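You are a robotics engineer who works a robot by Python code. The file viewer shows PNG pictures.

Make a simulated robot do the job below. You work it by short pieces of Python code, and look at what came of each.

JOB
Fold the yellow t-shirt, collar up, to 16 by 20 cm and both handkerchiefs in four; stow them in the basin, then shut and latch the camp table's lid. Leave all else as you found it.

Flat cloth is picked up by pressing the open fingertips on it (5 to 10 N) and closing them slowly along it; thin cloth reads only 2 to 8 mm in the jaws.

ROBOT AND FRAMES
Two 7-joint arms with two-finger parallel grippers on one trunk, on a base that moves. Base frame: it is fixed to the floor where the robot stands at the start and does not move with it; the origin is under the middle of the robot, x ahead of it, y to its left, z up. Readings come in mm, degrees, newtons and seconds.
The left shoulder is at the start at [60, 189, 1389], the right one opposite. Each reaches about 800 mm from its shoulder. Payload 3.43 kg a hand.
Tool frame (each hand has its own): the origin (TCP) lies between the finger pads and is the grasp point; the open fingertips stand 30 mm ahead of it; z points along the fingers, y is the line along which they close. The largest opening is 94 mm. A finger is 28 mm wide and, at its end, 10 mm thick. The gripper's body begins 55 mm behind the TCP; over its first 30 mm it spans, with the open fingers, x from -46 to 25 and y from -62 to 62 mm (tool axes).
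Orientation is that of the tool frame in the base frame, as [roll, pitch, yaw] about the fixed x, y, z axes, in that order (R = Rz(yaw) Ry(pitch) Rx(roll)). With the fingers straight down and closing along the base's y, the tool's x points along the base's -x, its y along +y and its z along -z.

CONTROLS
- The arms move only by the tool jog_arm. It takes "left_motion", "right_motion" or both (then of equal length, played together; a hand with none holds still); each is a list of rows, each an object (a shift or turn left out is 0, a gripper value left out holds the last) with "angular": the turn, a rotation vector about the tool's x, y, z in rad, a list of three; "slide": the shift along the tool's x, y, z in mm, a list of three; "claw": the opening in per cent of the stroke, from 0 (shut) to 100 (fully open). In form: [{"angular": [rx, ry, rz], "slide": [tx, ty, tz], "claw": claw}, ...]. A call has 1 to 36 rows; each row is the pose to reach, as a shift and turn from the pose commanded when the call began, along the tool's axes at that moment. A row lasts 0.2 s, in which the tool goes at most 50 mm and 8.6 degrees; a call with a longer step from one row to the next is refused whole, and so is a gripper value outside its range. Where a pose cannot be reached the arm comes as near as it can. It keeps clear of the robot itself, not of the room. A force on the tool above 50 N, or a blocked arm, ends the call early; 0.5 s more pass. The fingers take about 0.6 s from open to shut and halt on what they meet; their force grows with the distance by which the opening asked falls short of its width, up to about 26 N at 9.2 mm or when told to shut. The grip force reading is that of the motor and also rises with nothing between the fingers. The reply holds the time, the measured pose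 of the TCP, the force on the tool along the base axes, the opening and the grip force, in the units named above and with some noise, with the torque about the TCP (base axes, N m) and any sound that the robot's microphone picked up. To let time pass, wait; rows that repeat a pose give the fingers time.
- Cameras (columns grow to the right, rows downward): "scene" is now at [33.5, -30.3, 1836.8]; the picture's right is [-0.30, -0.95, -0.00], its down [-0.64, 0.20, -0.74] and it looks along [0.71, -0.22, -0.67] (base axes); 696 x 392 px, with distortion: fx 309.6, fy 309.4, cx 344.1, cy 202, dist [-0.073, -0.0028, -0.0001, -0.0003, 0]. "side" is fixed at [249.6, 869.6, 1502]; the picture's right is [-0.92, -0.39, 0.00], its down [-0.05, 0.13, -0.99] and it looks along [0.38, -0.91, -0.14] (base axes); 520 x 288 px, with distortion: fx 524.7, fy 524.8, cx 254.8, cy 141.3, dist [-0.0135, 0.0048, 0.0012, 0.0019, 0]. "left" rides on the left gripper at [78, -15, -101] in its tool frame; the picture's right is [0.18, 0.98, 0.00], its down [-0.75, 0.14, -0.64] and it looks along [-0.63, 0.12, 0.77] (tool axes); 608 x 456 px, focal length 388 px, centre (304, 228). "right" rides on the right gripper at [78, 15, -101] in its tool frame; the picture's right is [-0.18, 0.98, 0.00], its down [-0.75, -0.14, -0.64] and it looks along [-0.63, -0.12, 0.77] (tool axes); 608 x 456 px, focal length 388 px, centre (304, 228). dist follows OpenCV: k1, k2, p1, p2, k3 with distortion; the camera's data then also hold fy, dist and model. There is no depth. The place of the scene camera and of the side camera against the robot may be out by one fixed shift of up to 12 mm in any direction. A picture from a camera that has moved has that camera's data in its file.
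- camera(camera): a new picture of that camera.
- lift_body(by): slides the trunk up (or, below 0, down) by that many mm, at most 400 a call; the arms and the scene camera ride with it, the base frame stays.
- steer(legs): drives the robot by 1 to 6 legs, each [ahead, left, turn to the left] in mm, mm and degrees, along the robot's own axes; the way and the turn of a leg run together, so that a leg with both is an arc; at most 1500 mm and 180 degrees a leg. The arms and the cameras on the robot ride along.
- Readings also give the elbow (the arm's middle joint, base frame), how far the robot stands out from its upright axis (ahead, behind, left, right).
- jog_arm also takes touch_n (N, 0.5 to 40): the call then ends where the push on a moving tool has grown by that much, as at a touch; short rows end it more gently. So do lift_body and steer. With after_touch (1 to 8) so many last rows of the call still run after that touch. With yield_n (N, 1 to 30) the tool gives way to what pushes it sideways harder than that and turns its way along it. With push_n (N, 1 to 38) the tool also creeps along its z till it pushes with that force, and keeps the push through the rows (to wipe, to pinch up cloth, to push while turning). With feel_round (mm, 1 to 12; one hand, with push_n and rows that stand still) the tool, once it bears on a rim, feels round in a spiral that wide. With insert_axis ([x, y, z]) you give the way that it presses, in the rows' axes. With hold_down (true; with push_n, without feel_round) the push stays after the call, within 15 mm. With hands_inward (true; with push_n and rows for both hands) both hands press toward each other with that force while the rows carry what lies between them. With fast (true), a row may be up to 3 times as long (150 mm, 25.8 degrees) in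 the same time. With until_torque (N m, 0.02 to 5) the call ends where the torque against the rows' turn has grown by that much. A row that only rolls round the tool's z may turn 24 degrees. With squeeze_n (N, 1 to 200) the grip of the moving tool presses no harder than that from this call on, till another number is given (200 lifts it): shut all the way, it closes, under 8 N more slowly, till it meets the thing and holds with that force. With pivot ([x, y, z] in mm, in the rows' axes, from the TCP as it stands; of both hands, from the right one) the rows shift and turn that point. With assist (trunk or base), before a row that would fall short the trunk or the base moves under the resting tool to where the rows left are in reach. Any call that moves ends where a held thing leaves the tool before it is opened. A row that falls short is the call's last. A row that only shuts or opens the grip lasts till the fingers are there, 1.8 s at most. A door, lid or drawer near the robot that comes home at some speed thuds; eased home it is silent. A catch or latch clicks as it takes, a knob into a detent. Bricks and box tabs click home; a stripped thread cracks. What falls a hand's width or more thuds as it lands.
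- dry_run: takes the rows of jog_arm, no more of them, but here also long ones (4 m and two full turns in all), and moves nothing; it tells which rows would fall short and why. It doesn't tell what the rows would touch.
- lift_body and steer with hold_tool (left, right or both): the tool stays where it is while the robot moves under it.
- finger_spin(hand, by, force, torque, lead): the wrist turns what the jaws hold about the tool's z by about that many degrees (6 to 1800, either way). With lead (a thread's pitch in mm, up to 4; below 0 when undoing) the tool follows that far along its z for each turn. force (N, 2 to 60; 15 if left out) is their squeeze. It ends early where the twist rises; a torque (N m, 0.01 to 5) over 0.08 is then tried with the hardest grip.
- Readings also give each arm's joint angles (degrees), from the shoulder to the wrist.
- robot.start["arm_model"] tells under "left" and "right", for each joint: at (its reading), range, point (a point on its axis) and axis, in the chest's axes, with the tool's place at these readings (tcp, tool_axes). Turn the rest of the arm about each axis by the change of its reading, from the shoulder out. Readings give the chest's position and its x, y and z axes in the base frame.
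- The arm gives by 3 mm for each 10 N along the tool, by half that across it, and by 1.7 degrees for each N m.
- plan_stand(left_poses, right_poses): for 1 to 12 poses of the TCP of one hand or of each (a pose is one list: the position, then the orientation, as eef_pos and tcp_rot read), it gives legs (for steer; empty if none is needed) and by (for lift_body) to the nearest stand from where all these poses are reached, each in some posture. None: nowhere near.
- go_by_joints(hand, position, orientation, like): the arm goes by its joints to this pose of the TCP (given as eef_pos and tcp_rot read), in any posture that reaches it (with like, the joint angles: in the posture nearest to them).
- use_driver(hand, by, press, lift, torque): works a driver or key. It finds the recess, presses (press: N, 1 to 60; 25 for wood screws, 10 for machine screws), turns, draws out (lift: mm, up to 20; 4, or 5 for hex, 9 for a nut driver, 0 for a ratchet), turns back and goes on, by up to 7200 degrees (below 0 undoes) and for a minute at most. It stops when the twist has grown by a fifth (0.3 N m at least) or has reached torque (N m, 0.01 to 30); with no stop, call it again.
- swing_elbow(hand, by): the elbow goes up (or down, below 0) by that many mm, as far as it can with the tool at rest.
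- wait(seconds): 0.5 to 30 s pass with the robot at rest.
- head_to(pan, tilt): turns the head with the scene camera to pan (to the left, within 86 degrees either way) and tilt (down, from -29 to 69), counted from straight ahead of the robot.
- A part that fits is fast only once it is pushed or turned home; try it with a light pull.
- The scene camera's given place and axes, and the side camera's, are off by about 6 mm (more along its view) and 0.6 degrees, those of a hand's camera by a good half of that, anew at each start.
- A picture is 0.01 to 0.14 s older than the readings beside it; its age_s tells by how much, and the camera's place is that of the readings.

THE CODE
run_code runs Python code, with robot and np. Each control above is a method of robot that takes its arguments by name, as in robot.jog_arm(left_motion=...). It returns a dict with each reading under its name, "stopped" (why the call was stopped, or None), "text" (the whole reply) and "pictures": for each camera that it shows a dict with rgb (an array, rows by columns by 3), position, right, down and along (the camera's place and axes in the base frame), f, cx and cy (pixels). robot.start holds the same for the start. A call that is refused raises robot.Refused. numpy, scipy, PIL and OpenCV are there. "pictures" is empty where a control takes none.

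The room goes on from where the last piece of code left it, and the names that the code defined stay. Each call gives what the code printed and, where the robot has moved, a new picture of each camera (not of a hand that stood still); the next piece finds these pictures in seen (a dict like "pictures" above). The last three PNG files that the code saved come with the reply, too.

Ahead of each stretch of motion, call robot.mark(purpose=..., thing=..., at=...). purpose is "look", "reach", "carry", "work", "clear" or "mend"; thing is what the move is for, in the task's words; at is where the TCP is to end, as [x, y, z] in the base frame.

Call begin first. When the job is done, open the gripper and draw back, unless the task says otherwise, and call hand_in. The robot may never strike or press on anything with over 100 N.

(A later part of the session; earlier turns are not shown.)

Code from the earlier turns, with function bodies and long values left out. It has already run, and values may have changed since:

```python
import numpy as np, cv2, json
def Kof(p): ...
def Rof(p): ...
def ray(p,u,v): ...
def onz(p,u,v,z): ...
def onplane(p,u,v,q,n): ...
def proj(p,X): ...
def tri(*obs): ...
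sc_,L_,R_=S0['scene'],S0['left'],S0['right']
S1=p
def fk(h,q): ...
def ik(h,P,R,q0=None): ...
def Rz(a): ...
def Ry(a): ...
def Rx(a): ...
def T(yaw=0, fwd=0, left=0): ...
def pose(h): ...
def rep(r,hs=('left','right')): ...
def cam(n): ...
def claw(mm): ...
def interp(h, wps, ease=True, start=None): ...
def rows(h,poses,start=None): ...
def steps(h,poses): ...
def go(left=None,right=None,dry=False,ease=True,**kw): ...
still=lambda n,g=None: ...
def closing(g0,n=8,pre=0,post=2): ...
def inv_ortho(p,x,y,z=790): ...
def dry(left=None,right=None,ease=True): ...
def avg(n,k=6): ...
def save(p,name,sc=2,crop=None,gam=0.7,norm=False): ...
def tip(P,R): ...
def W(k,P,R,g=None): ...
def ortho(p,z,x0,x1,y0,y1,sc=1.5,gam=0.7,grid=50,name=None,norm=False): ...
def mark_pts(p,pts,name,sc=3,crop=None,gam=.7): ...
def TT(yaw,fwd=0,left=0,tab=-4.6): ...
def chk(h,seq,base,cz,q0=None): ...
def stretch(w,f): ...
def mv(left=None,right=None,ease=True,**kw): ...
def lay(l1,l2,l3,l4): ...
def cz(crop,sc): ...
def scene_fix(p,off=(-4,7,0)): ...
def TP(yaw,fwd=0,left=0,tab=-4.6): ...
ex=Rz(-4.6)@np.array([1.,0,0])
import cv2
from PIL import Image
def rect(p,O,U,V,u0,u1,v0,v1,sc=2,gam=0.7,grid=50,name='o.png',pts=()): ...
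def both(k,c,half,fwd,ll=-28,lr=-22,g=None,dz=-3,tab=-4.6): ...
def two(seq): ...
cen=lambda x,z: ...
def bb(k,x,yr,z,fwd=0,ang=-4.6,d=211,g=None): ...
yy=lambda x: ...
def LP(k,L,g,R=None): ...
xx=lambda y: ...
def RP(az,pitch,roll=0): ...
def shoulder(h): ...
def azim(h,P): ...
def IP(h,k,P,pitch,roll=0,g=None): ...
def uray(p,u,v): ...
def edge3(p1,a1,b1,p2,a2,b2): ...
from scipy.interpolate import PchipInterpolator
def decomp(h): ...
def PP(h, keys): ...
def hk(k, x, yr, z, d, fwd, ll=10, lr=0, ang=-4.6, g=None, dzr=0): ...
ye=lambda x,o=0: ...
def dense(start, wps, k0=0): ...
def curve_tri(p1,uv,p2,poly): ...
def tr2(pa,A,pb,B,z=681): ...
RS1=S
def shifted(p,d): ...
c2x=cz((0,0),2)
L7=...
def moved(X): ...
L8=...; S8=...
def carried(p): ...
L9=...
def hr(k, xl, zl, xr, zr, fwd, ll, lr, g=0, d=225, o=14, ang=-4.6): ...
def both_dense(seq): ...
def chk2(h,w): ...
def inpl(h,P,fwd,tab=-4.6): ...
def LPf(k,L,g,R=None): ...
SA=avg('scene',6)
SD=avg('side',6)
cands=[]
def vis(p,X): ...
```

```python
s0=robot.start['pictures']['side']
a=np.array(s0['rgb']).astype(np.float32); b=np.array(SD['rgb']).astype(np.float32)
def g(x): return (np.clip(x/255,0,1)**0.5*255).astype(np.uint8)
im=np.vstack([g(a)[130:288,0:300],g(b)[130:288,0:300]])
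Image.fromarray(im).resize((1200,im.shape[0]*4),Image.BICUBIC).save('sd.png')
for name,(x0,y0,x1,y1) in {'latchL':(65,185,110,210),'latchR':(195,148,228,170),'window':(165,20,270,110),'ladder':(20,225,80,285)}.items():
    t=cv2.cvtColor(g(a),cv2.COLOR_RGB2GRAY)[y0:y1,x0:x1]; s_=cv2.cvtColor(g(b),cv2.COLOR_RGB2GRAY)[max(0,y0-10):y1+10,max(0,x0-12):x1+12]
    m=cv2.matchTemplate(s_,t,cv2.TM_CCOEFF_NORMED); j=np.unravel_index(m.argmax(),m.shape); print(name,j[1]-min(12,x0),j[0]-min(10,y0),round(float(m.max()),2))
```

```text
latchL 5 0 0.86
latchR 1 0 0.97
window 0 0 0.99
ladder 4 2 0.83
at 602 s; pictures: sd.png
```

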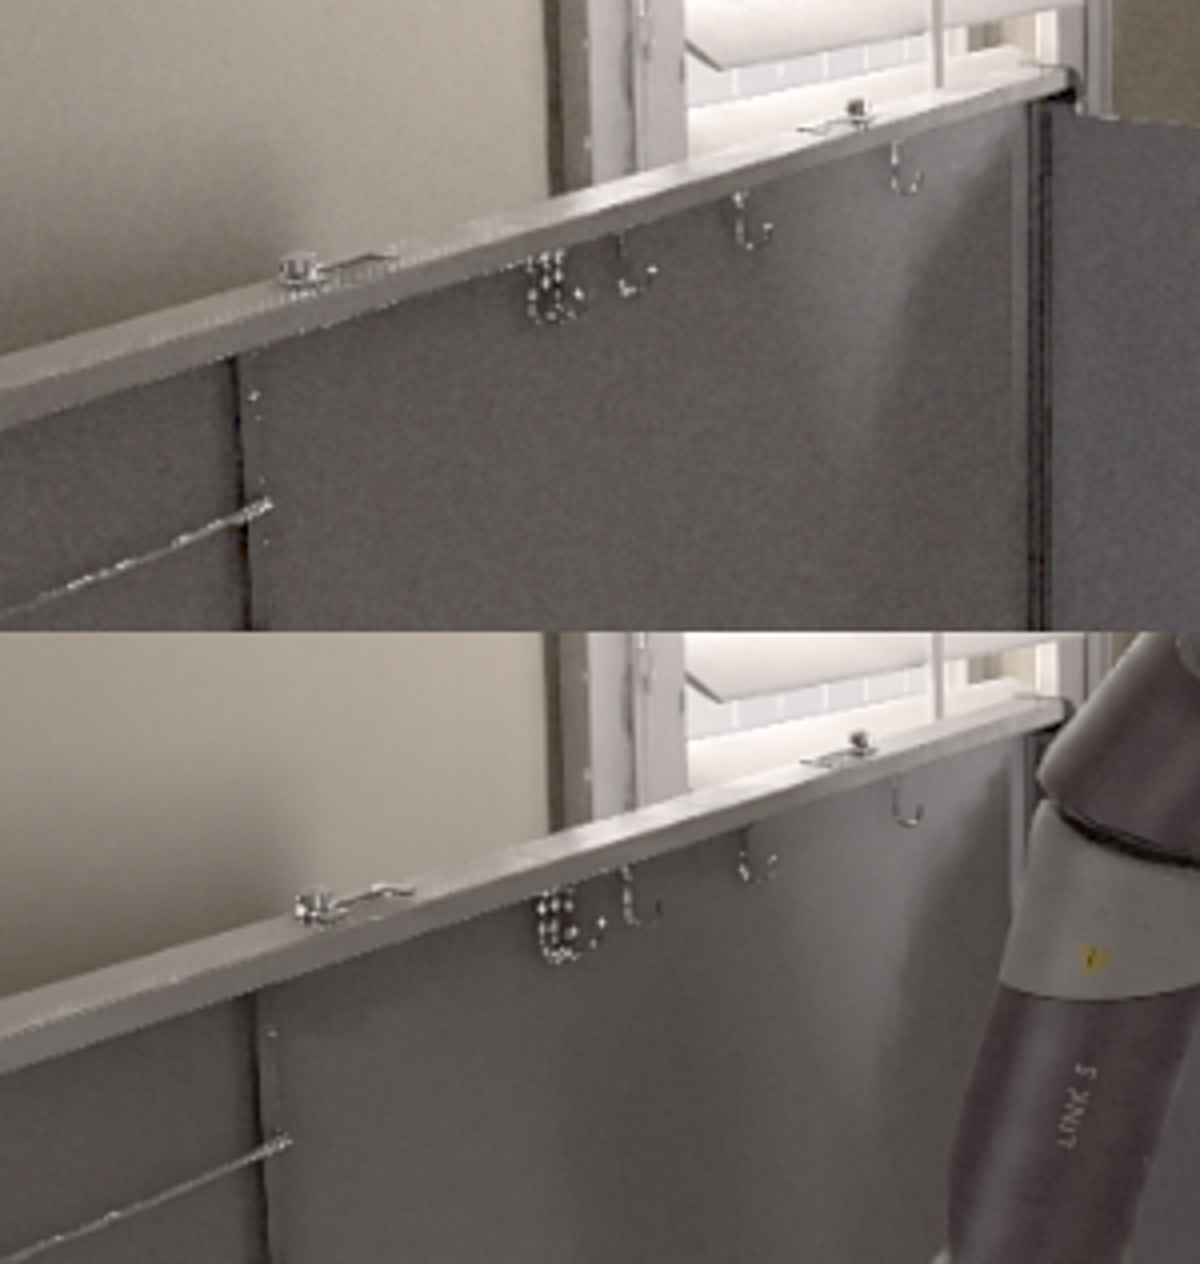

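```python
SL=scene_fix(SA,(-3,9,0)); c3=cz((0,0),3)
print('latchL',tri((SL,*c2x(725,21)),(SD,*c3(232,597))))
print('latchR',tri((SL,*c2x(1145,106)),(SD,*c3(645,473))))
print('cornerR',tri((SL,*c2x(1382,207)),(SD,*c3(790,452))))
a8=cz((490,0),7); a7=cz((50,0),7); a9=cz((370,180),7)
print('stay foot',tri((L8,*a8(548,245)),(L7,*a7(335,40)),(L9,*a9(212,312))))
print('stay top',tri((L8,*a8(745,985)),(L7,*a7(668,880)),(L9,*a9(785,725))))
print('lid cap',tri((L7,*a7(700,300)),(L9,*a9(583,380))))
print('table cap',tri((L7,*a7(790,215)),(L9,*a9(612,295))))
save(S8,'a.png',8,crop=(455,30,595,210),gam=0.5)
save(RS1,'b.png',8,crop=(380,0,500,200),gam=0.5)
```

```text
latchL (array([ 830.2,  228.4, 1298.2]), [3.8, 3.8])
latchR (array([ 811.7, -213.9, 1298.5]), [6.4, 6.4])
cornerR (array([ 807.1, -510. , 1269.6]), [3.5, 3.5])
stay foot (array([751.7, 490.8, 793.2]), [8.6, 6.1, 8.9])
stay top (array([845.1, 484.1, 908.9]), [0.7, 4.9, 5.0])
lid cap (array([842.2, 483.4, 802.6]), [5.4, 5.4])
table cap (array([852.7, 494.1, 783.6]), [5.0, 5.0])
at 602 s; pictures: a.png, b.png
```

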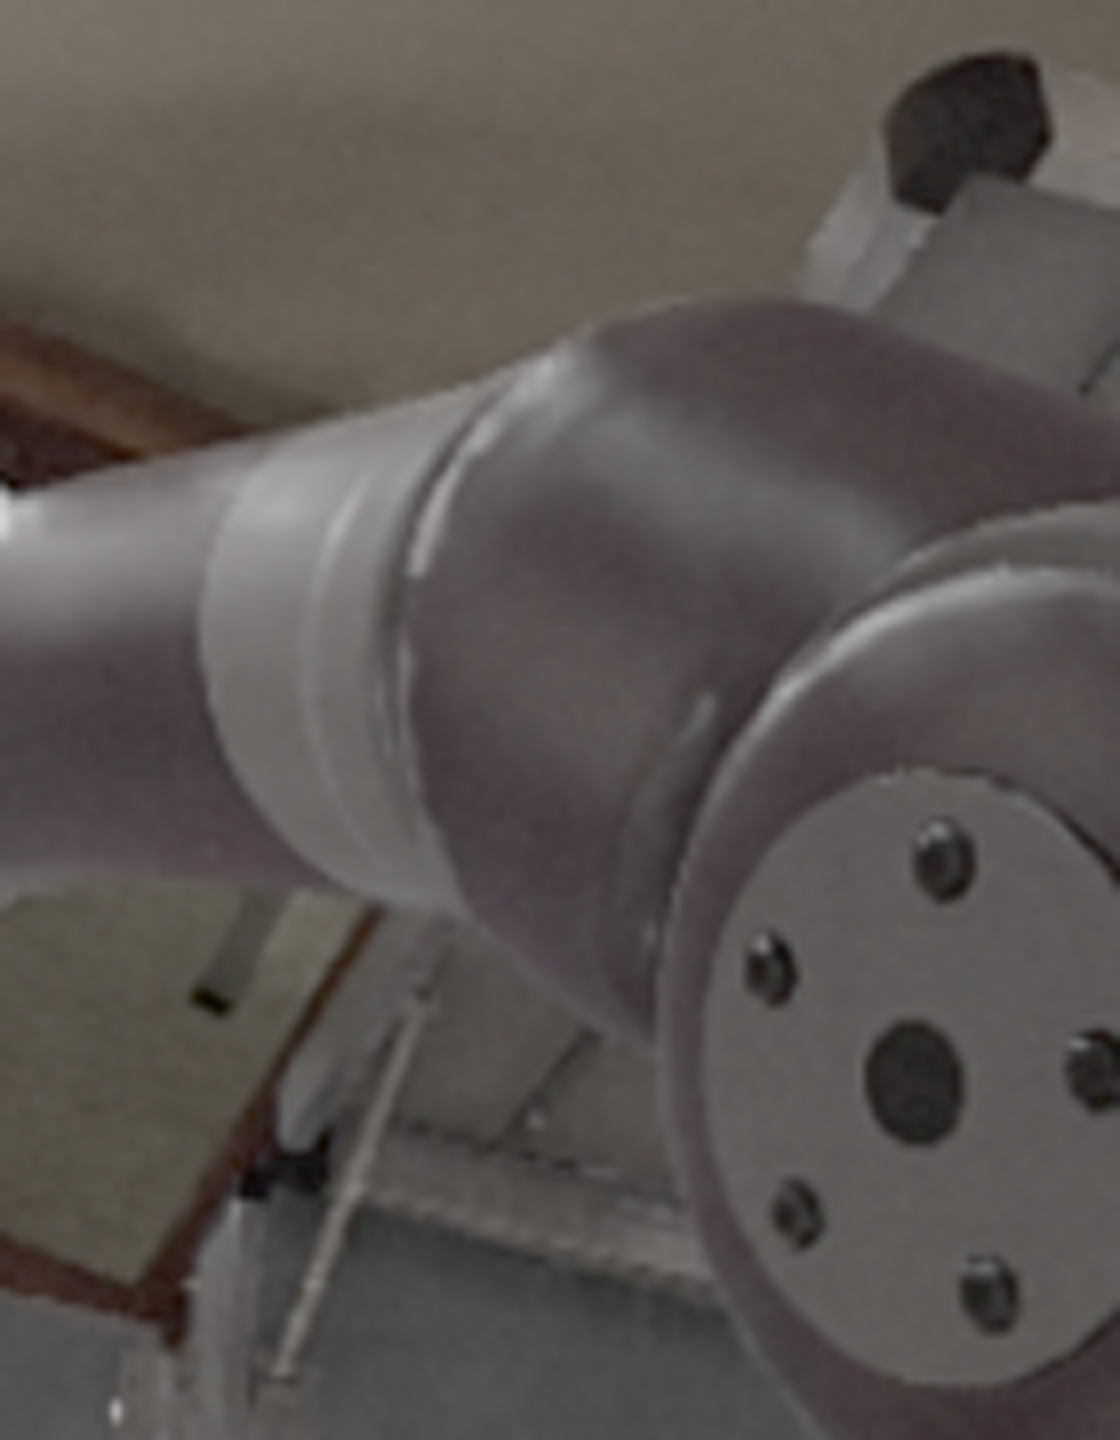

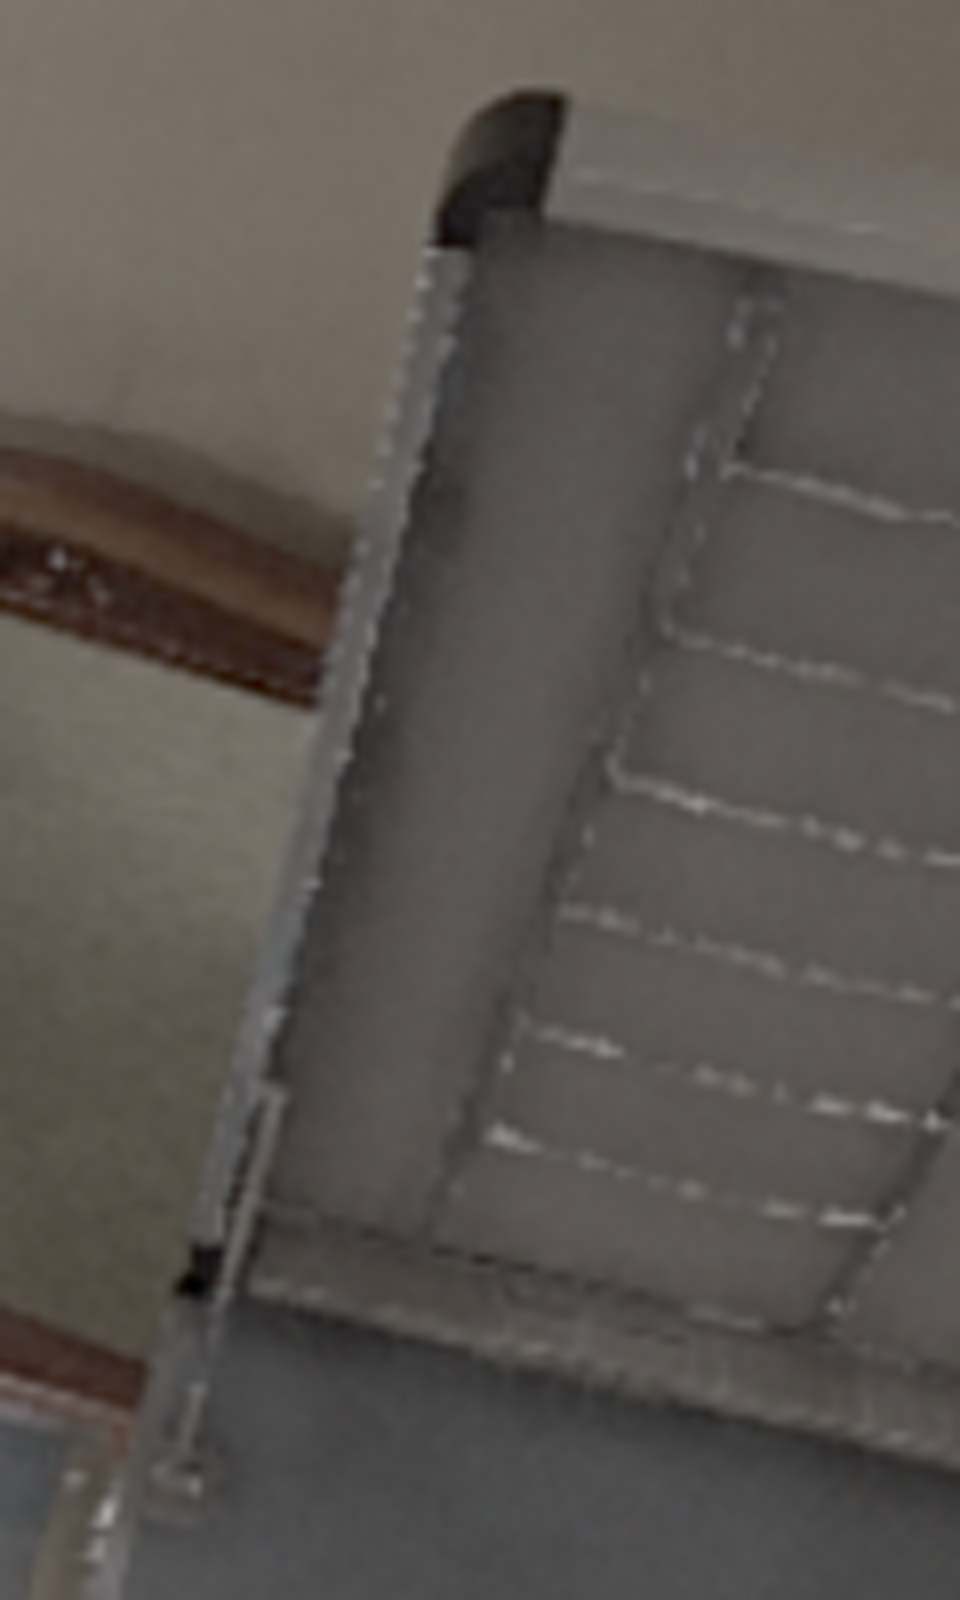

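```python
b7=cz((120,10),7); s5=cz((400,60),5); S1f=scene_fix(S1,(-3,9,0))
print('front bottom',tri((R_,*b7(592,385)),(S1f,*s5(580,1160))))
print('front top',tri((R_,*b7(222,950)),(S1f,*s5(822,1040)),(SD,*c3(1240,712))))
print('kink',tri((S1f,*s5(1028,535)),(SD,*c3(1020,492))))
print('hinge top',tri((S1f,*s5(980,195)),(s0,268.5,159)))
print('hinge bottom',tri((R_,*c2x(516,548)),(S1f,*s5(612,635))))
print('now: hinge bottom',onz(SL,*c2x(1130,403),825),'edge',onz(SL,*c2x(1130,490),825),onz(SL,*c2x(1130,610),825))
print('then: ',onz(S1f,*s5(612,635),825),onz(S1f,*s5(600,850),825),onz(S1f,*s5(582,1120),825))
print('now top',onz(SL,*c2x(1352,198),1255),onz(SL,*c2x(1390,320),1255))
```

```text
front bottom (array([ 365.9, -433.2,  856. ]), [1.6, 1.6])
front top (array([ 372.5, -443.2, 1083.9]), [5.2, 3.2, 3.5])
kink (array([ 571. , -462.4, 1254.2]), [1.9, 1.9])
hinge top (array([ 779.8, -462.7, 1264.5]), [16.4, 16.4])
hinge bottom (array([ 814.5, -482.7,  815.3]), [3.1, 3.1])
now: hinge bottom [ 816. -478.  825.] edge [ 656.2 -465.7  825. ] [ 471.  -455.2  825. ]
then:  [ 803.6 -474.9  825. ] [ 610.6 -461.7  825. ] [ 406.1 -448.4  825. ]
now top [ 835.2 -493.2 1255. ] [ 653.8 -478.2 1255. ]
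at 602 s; pictures: none, as the robot has not moved
```

```python
P,R=pose('right'); f=P+30*R[:,2]
Rw=RP(5,28,0)
wr=dense((f,R,14),[(5,[465,-295,890],RP(-10,0,-5),8),(11,[400,-330,1030],RP(-20,12,-12),0),(16,[345,-420,1075],RP(-5,24,-5),0),(21,[350,-482,1062],Rw,0)])
print(chk2('right',wr)[::2])
if dry(None,wr,False):
    robot.mark(purpose='reach',thing="camp table's lid: wind wing",at=list(wr[-1][1]))
    go(None,wr,ease=False)
    RW=avg('right',3); SW=avg('scene',6); SD2=avg('side',4)
    save(RW,'a.png',2,gam=0.55); save(SW,'s.png',2,gam=0.5)
```

```text
[(0, 0, 19, 10, -39), (0, 0, 16, 6, -34), (0, 0, 14, 0, -27), (0, 0, 14, 5, -35), (0, 0, 16, 11, -46), (0, 0, 17, 22, -64), (0, 0, 23, 36, -93), (0, 0, 34, 39, -109), (0, 0, 40, 40, -116), (0, 0, 44, 40, -118), (0, 0, 47, 40, -120)]
t 607.0 stopped None base [148.2, 54.5, 0.8] chestz 1238.6
  right [334.8, -485.7, 1086.3] [179.6, 28.2, -174.7] F [0.3, -0.1, -0.1] gap 0.0 10.6 q [86.1, 4.2, 52.7, 83.6, 39.7, 47.8, -120.3]
  >> right joints allow a turn about the tool's z of: [300.0, -50.0]
  >> stops so far: 1, the hardest at 53 N
at 607 s; pictures: scene, right, side, a.png, s.png
```

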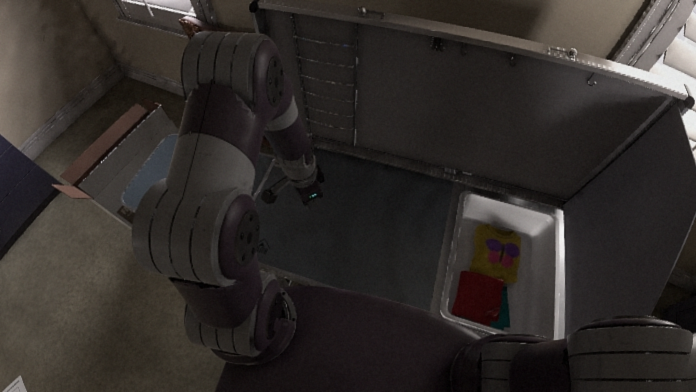

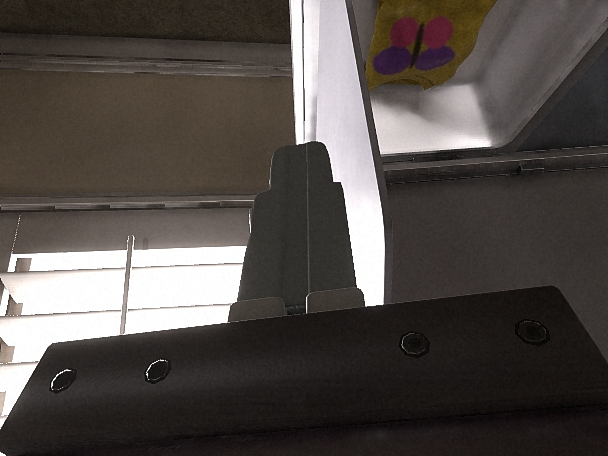

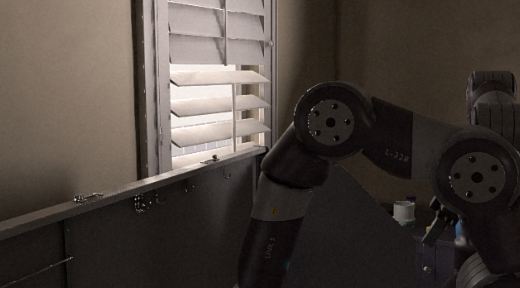

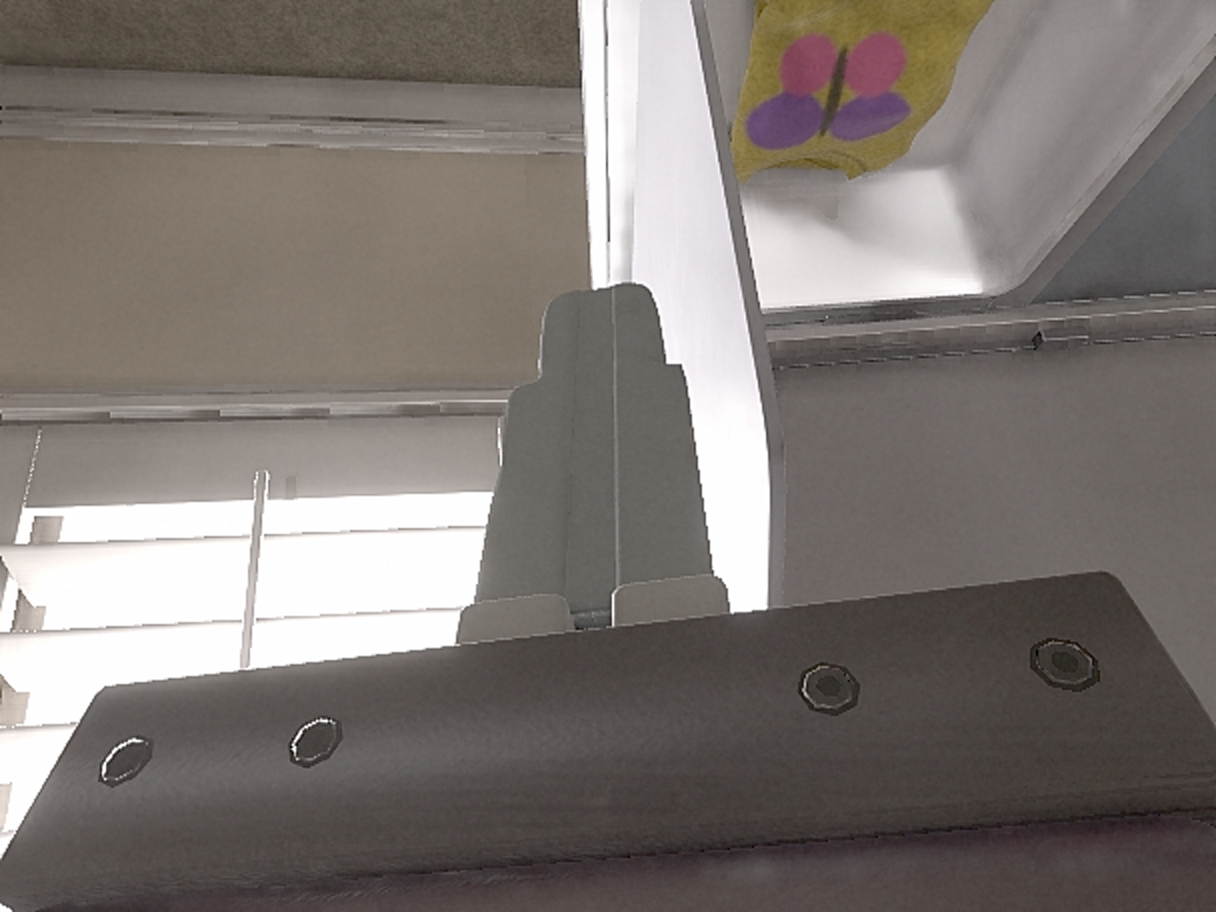

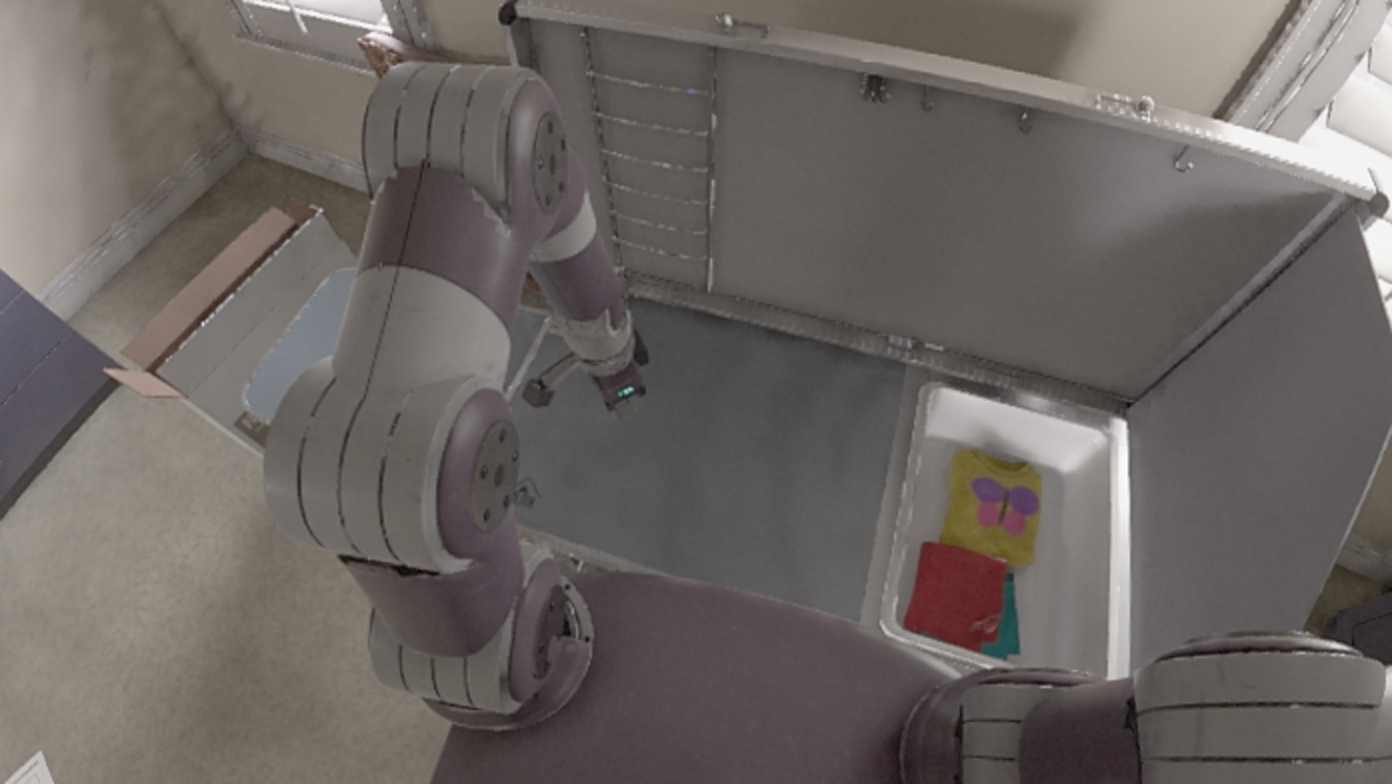

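```python
SR=scene_fix(SW,(3,8,-5))
ortho(SR,700,370,780,-440,-150,sc=2.6,name='o.png',gam=0.55,grid=25)
print('front top',tri((RW,*c2x(776,432)),(SD,*c3(1240,712))))
for x in (365,375,385,395): print(x,onplane(RW,*c2x(776,432),np.array([x,0,0.]),ex),onplane(RW,*c2x(698,0),np.array([x,0,0.]),ex))
print('bottom edge',onz(RW,*c2x(640,5),820),onz(RW,*c2x(632,280),820))
```

```text
front top (array([ 375. , -452. , 1077.8]), [4.6, 4.6])
365 [ 328.  -460.2 1092.6] [ 328.1 -458.9  997.7]
375 [ 338.1 -458.1 1088.4] [ 338.3 -456.7  984.7]
385 [ 348.3 -456.  1084.1] [ 348.4 -454.5  971.8]
395 [ 358.5 -453.9 1079.9] [ 358.6 -452.3  958.8]
bottom edge [ 466.3 -455.   820. ] [ 676.5 -467.1  820. ]
at 607 s; pictures: o.png
```

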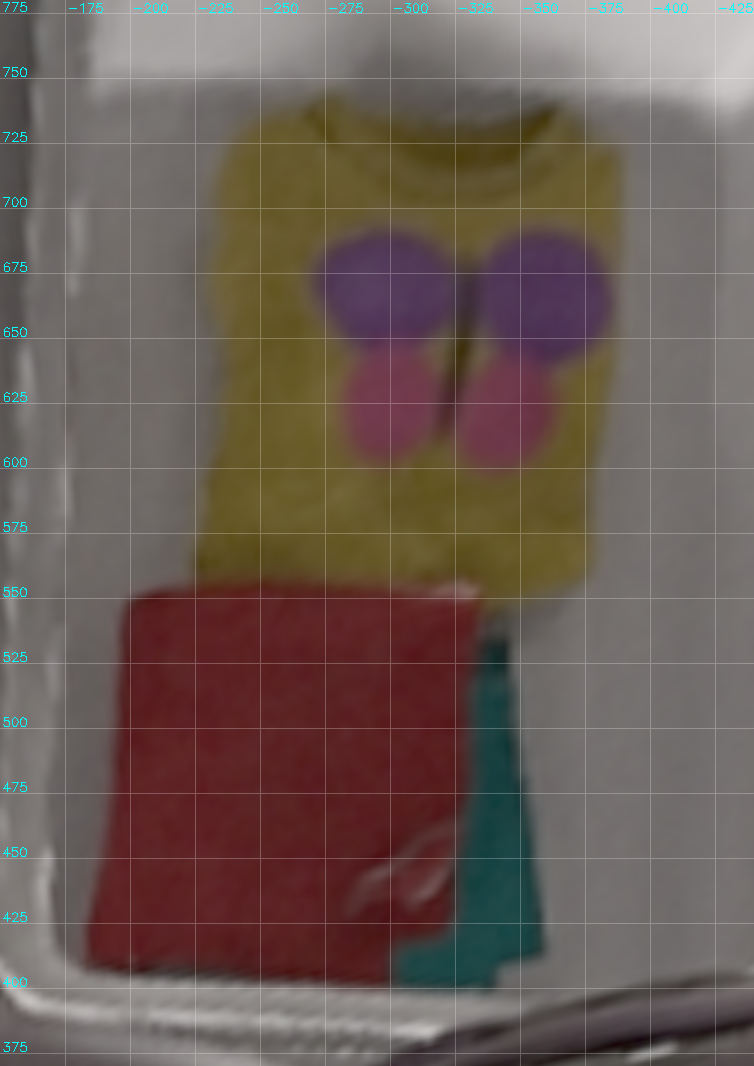

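```python
Hh=np.array([815,-478.]); 
def wingpt(phi,off,r=408,z=1045):
    a=np.radians(phi); return np.r_[Hh+r*np.array([np.cos(a),np.sin(a)])+off*np.array([-np.sin(a),np.cos(a)]),z]
P,R=pose('right'); f=P+30*R[:,2]
robot.mark(purpose='work',thing="camp table's lid: wind wing",at=list(tip(wingpt(171,17),Rw)))
wr=dense((f,R,0),[(5,wingpt(176.4,24),Rw,0)])
if dry(None,wr,False):
    go(None,wr,ease=False)
    P,R=pose('right'); f=P+30*R[:,2]
    wr=dense((f,R,0),[(5,wingpt(171.5,17),RP(5,27,0),0)])
    go(None,wr,ease=False,touch_n=10)
    RW=avg('right',2); save(RW,'a.png',1.5,gam=0.55)
```

```text
t 608.3 stopped None base [148.2, 54.5, 0.8] chestz 1238.6
  right [393.2, -477.7, 1072.1] [-179.8, 28.0, -175.0] F [0.1, -0.5, 0.2] gap 0.0 10.0 q [76.7, 5.4, 54.1, 83.0, 44.3, 41.7, -116.0]
  >> right joints allow a turn about the tool's z of: [300.0, -60.0]
  >> stops so far: 1, the hardest at 53 N
t 610.4 stopped None base [148.2, 54.5, 0.8] chestz 1238.6
  right [395.2, -435.4, 1071.7] [179.9, 27.1, -175.2] F [-0.1, -0.7, 0.3] gap 0.0 10.4 q [74.0, -2.7, 57.7, 91.0, 46.7, 37.9, -116.9]
  >> right joints allow a turn about the tool's z of: [300.0, -60.0]
  >> stops so far: 1, the hardest at 53 N
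at 610 s; pictures: scene, right, side, a.png
```

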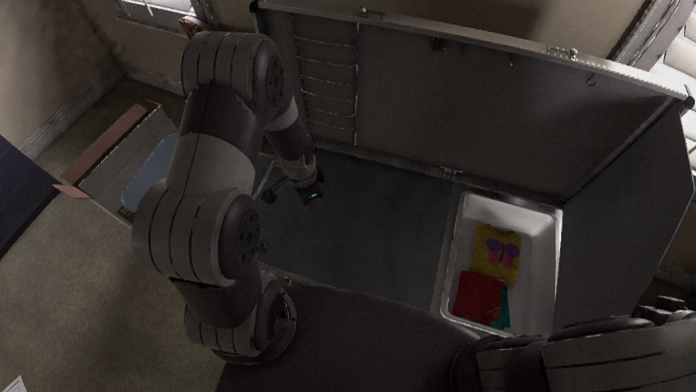

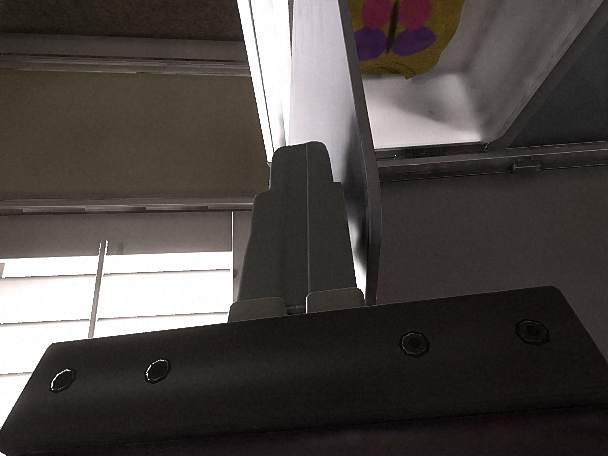

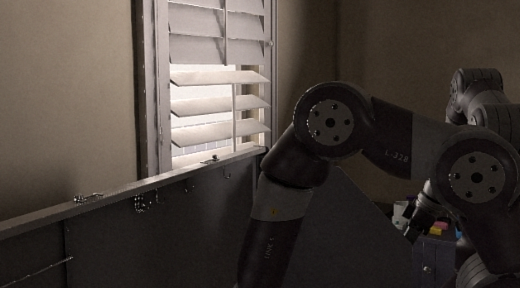

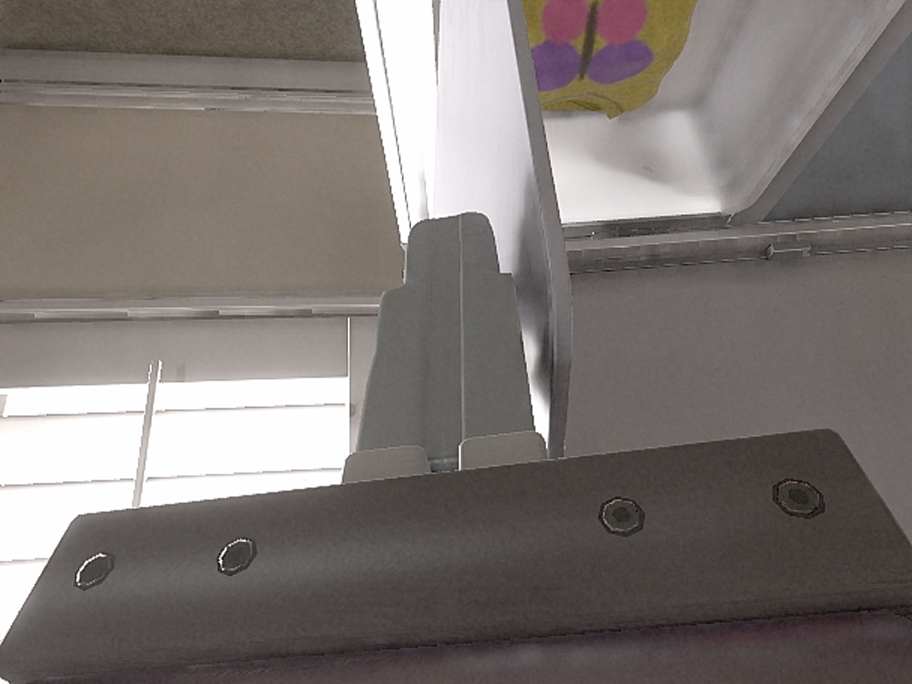

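```python
P,R=pose('right'); f=P+30*R[:,2]; print(decomp('right'))
K_=[-1,0,7,12,18,26,27]
PH=PchipInterpolator([-1,0,3,23,27,28],[171.5,171.5,166,100,93,93]); DA=PchipInterpolator(K_,[decomp('right')[1]]*2+[8,0,0,0,0]); PI=PchipInterpolator(K_,[27,27,20,30,46,62,62])
OF=PchipInterpolator([0,10,20,27],[17,17,12,7]); RR=PchipInterpolator([0,10,27],[408,398,392])
wr=[]
for k in range(1,28):
    X=wingpt(float(PH(k)),float(OF(k)),float(RR(k))); wr.append(W(k,X,RP(azim('right',X)+DA(k),PI(k),0),0))
print(chk2('right',wr)); print(X)
if dry(None,wr,False):
    robot.mark(purpose='work',thing="camp table's lid: wind wing",at=list(wr[-1][1]))
    go(None,wr,ease=False)
    RW=avg('right',2); SW=avg('scene',4); SD2=avg('side',4); save(RW,'a.png',1.5,gam=0.55); save(SW,'s.png',2,gam=0.5); save(SD2,'sd.png',2.5,gam=0.5)
```

```text
(array([ 408.8, -434.2, 1045. ]), np.float64(61.43735823211843), np.float64(27.100170533081425), np.float64(0.19541627766932226))
[(0, 0, 36, 47, -115), (0, 0, 31, 50, -111), (0, 0, 25, 53, -104), (0, 0, 18, 56, -95), (0, 0, 12, 59, -86), (0, 0, 7, 63, -79), (0, 0, 4, 65, -75), (0, 0, 3, 67, -74), (0, 0, 2, 80, -84), (0, 0, 4, 163, -166), (2, 1, 7, 164, -166), (4, 1, 10, 164, -167), (5, 2, 12, 164, -167), (5, 2, 14, 164, -167), (6, 2, 16, 164, -167), (7, 2, 17, 164, -168), (7, 2, 18, 164, -167), (7, 2, 18, 164, -167), (7, 2, 17, 164, -167), (7, 2, 16, 164, -166), (7, 3, 18, 164, -166), (8, 3, 20, 164, -167), (8, 3, 21, 164, -167), (8, 3, 22, 164, -167), (8, 3, 21, 164, -167), (8, 3, 20, 164, -166), (7, 3, 19, 164, -166)]
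[ 787.5  -86.9 1045. ]
right hand would fall short: row 11, 12, 13, 14, 15, 16, 17, 18, 19, 20, 21, 22, 23, 24, 25, 26, 27 (row 11: joint 2, 5 at its end (1 is at the shoulder); short by 10.0 mm and 2.0 degrees; another posture of the arm reaches the last pose; with assist the robot looks for a place from which the rows are in reach)
at 610 s; pictures: scene, side
```

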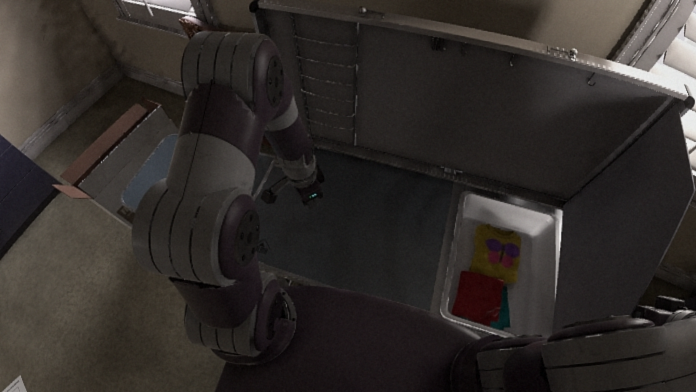

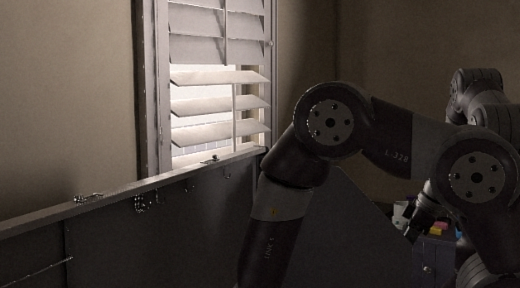

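```python
DA=PchipInterpolator([-1,0,8,12,28],[decomp('right')[1]]*2+[0,0,0]); PI=PchipInterpolator([-1,0,7,10,15,20,27,28],[27,27,13,15,32,48,62,62]); ZZ=PchipInterpolator([-1,0,6,28],[1045,1045,1064,1064])
wr=[]
for k in range(1,28):
    X=wingpt(float(PH(k)),float(OF(k)),float(RR(k)),float(ZZ(k))); wr.append(W(k,X,RP(azim('right',X)+DA(k),PI(k),0),0))
print(chk2('right',wr)); print(X)
if dry(None,wr,False):
    robot.mark(purpose='work',thing="camp table's lid: wind wing",at=list(wr[-1][1]))
    go(None,wr,ease=False)
    RW=avg('right',2); SW=avg('scene',4); SD2=avg('side',4); save(RW,'a.png',1.5,gam=0.55); save(SW,'s.png',2,gam=0.5); save(SD2,'sd.png',2.5,gam=0.5)
```

```text
[(0, 0, 36, 47, -114), (0, 0, 31, 47, -107), (0, 0, 25, 45, -94), (0, 0, 19, 39, -75), (0, 0, 14, 28, -50), (0, 0, 13, 13, -24), (0, 0, 12, 4, -7), (0, 0, 12, 0, -1), (0, 0, 10, 0, -1), (0, 0, 9, 0, -1), (0, 0, 7, 1, -1), (0, 0, 2, 2, -3), (0, 0, -3, -2, 2), (0, 0, -9, -1, 1), (0, 0, -13, -1, 0), (0, 0, -17, -1, 0), (0, 0, -21, 0, 0), (0, 0, -24, 0, 0), (0, 0, -27, 0, 0), (0, 0, -30, 0, 0), (0, 0, -32, 0, 0), (0, 0, -34, 0, 0), (0, 0, -37, 0, 0), (0, 0, -38, 0, 0), (0, 0, -39, 0, 0), (0, 0, -40, 0, 0), (0, 0, -40, 0, 0)]
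[ 787.5  -86.9 1064. ]
right step too long (np.float64(25.5), np.float64(9.4))
at 610 s; pictures: scene, side
```

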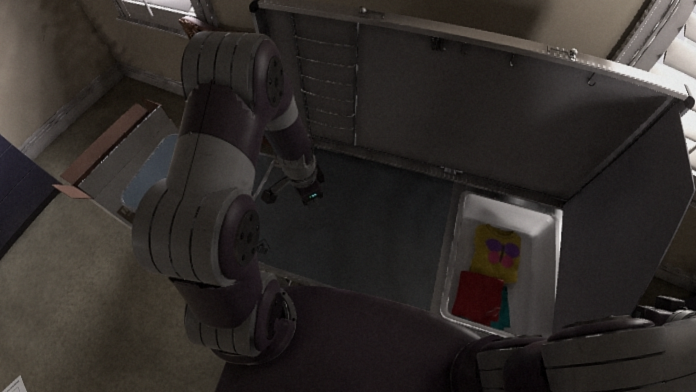

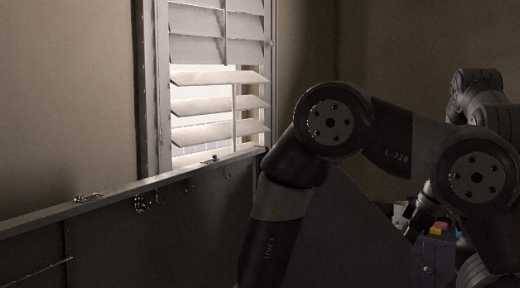

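```python
wr=[]
for k in range(1,28):
    X=wingpt(float(PH(k)),float(OF(k)),float(RR(k)),float(ZZ(k))); az=azim('right',X)+DA(k); wr.append(W(k,X,RP(az,PI(k),az-5),0))
if dry(None,wr,False):
    robot.mark(purpose='work',thing="camp table's lid: wind wing",at=list(wr[-1][1]))
    go(None,wr,ease=False)
    RW=avg('right',2); SW=avg('scene',4); SD2=avg('side',4); save(RW,'a.png',1.5,gam=0.55); save(SW,'s.png',2,gam=0.5); save(SD2,'sd.png',2.5,gam=0.5)
```

```text
t 616.9 stopped None base [148.2, 54.5, 0.8] chestz 1242.2
  right [761.2, -88.3, 1077.3] [-179.1, 61.9, -174.5] F [0.4, 0.1, 0.4] gap 0.0 10.9 q [-4.3, 28.2, 39.2, 90.0, 0.5, -39.4, -0.7]
  >> right joints allow a turn about the tool's z of: [170.0, -170.0]
  >> heard: click
  >> stops so far: 1, the hardest at 53 N
at 617 s; pictures: scene, right, side, a.png, s.png, sd.png
```

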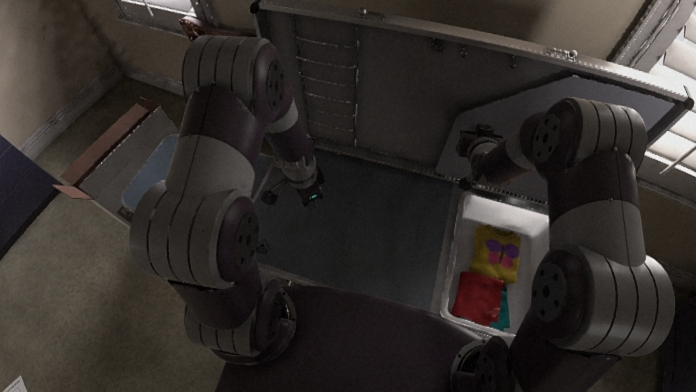

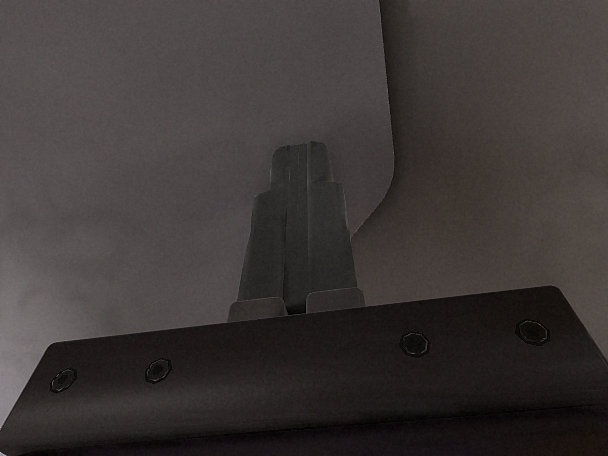

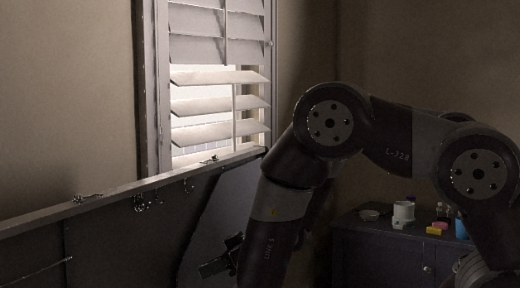

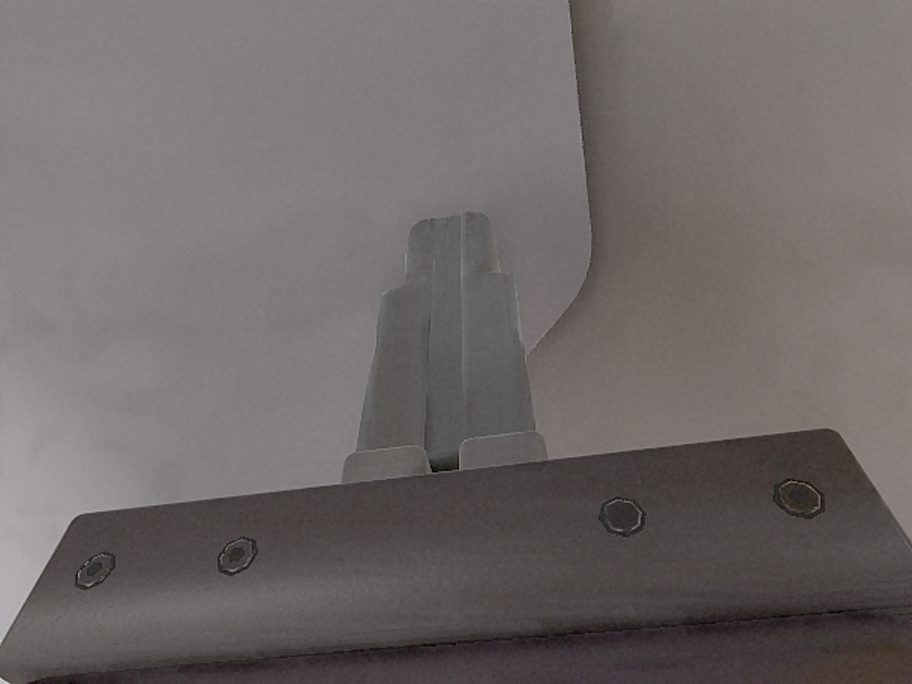

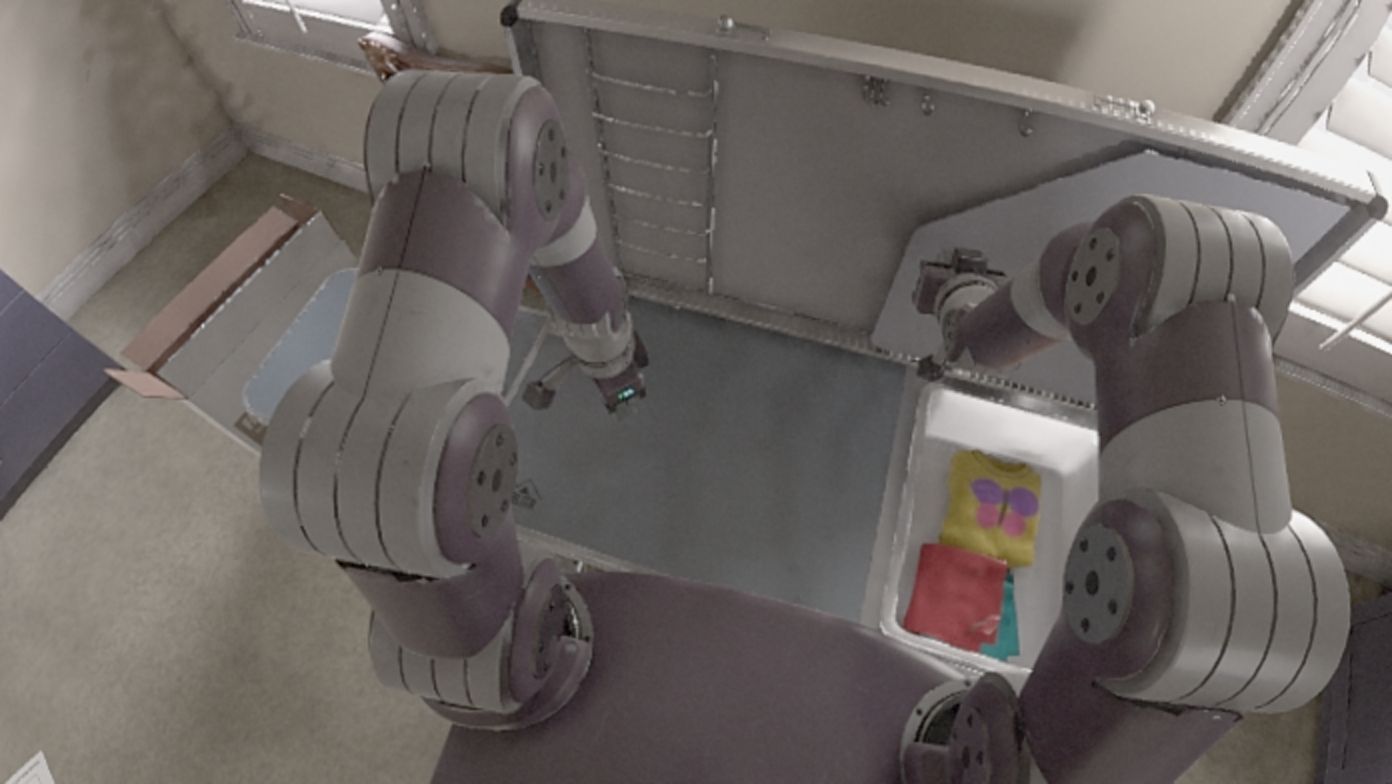

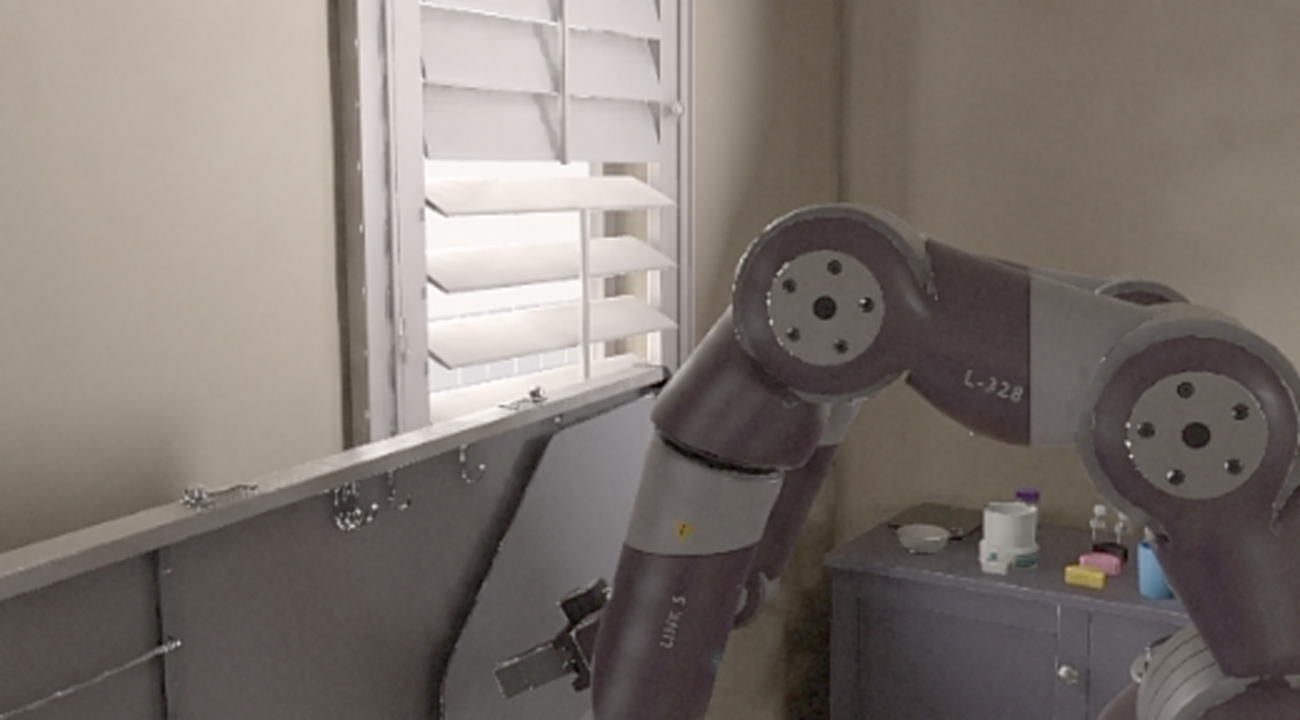

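```python
SR=scene_fix(SW,(3,8,-5)); c15=cz((0,0),1.5); c25=cz((0,0),2.5)
print('wing corner',tri((RW,*c15(588,278)),(SR,*c2x(917,226))),tri((SR,*c2x(917,226)),(SD2,*c25(445,680))))
print('wing bottom corner',onz(SR,*c2x(874,345),822), 'frame foot',onz(SR,*c2x(874,356),800))
save(SD2,'sd.png',12,crop=(60,180,130,215),gam=0.5)
save(SW,'s.png',14,crop=(530,35,600,70),gam=0.5)
save(RS1,'b.png',14,crop=(550,25,610,60),gam=0.5)
```

```text
wing corner (array([ 827.6,  -45.4, 1080.1]), [0.1, 0.1]) (array([ 817.1,  -44.8, 1079.4]), [7.4, 7.4])
wing bottom corner [820.9 -54.7 822. ] frame foot [815.3 -61.  800. ]
at 617 s; pictures: sd.png, s.png, b.png
```

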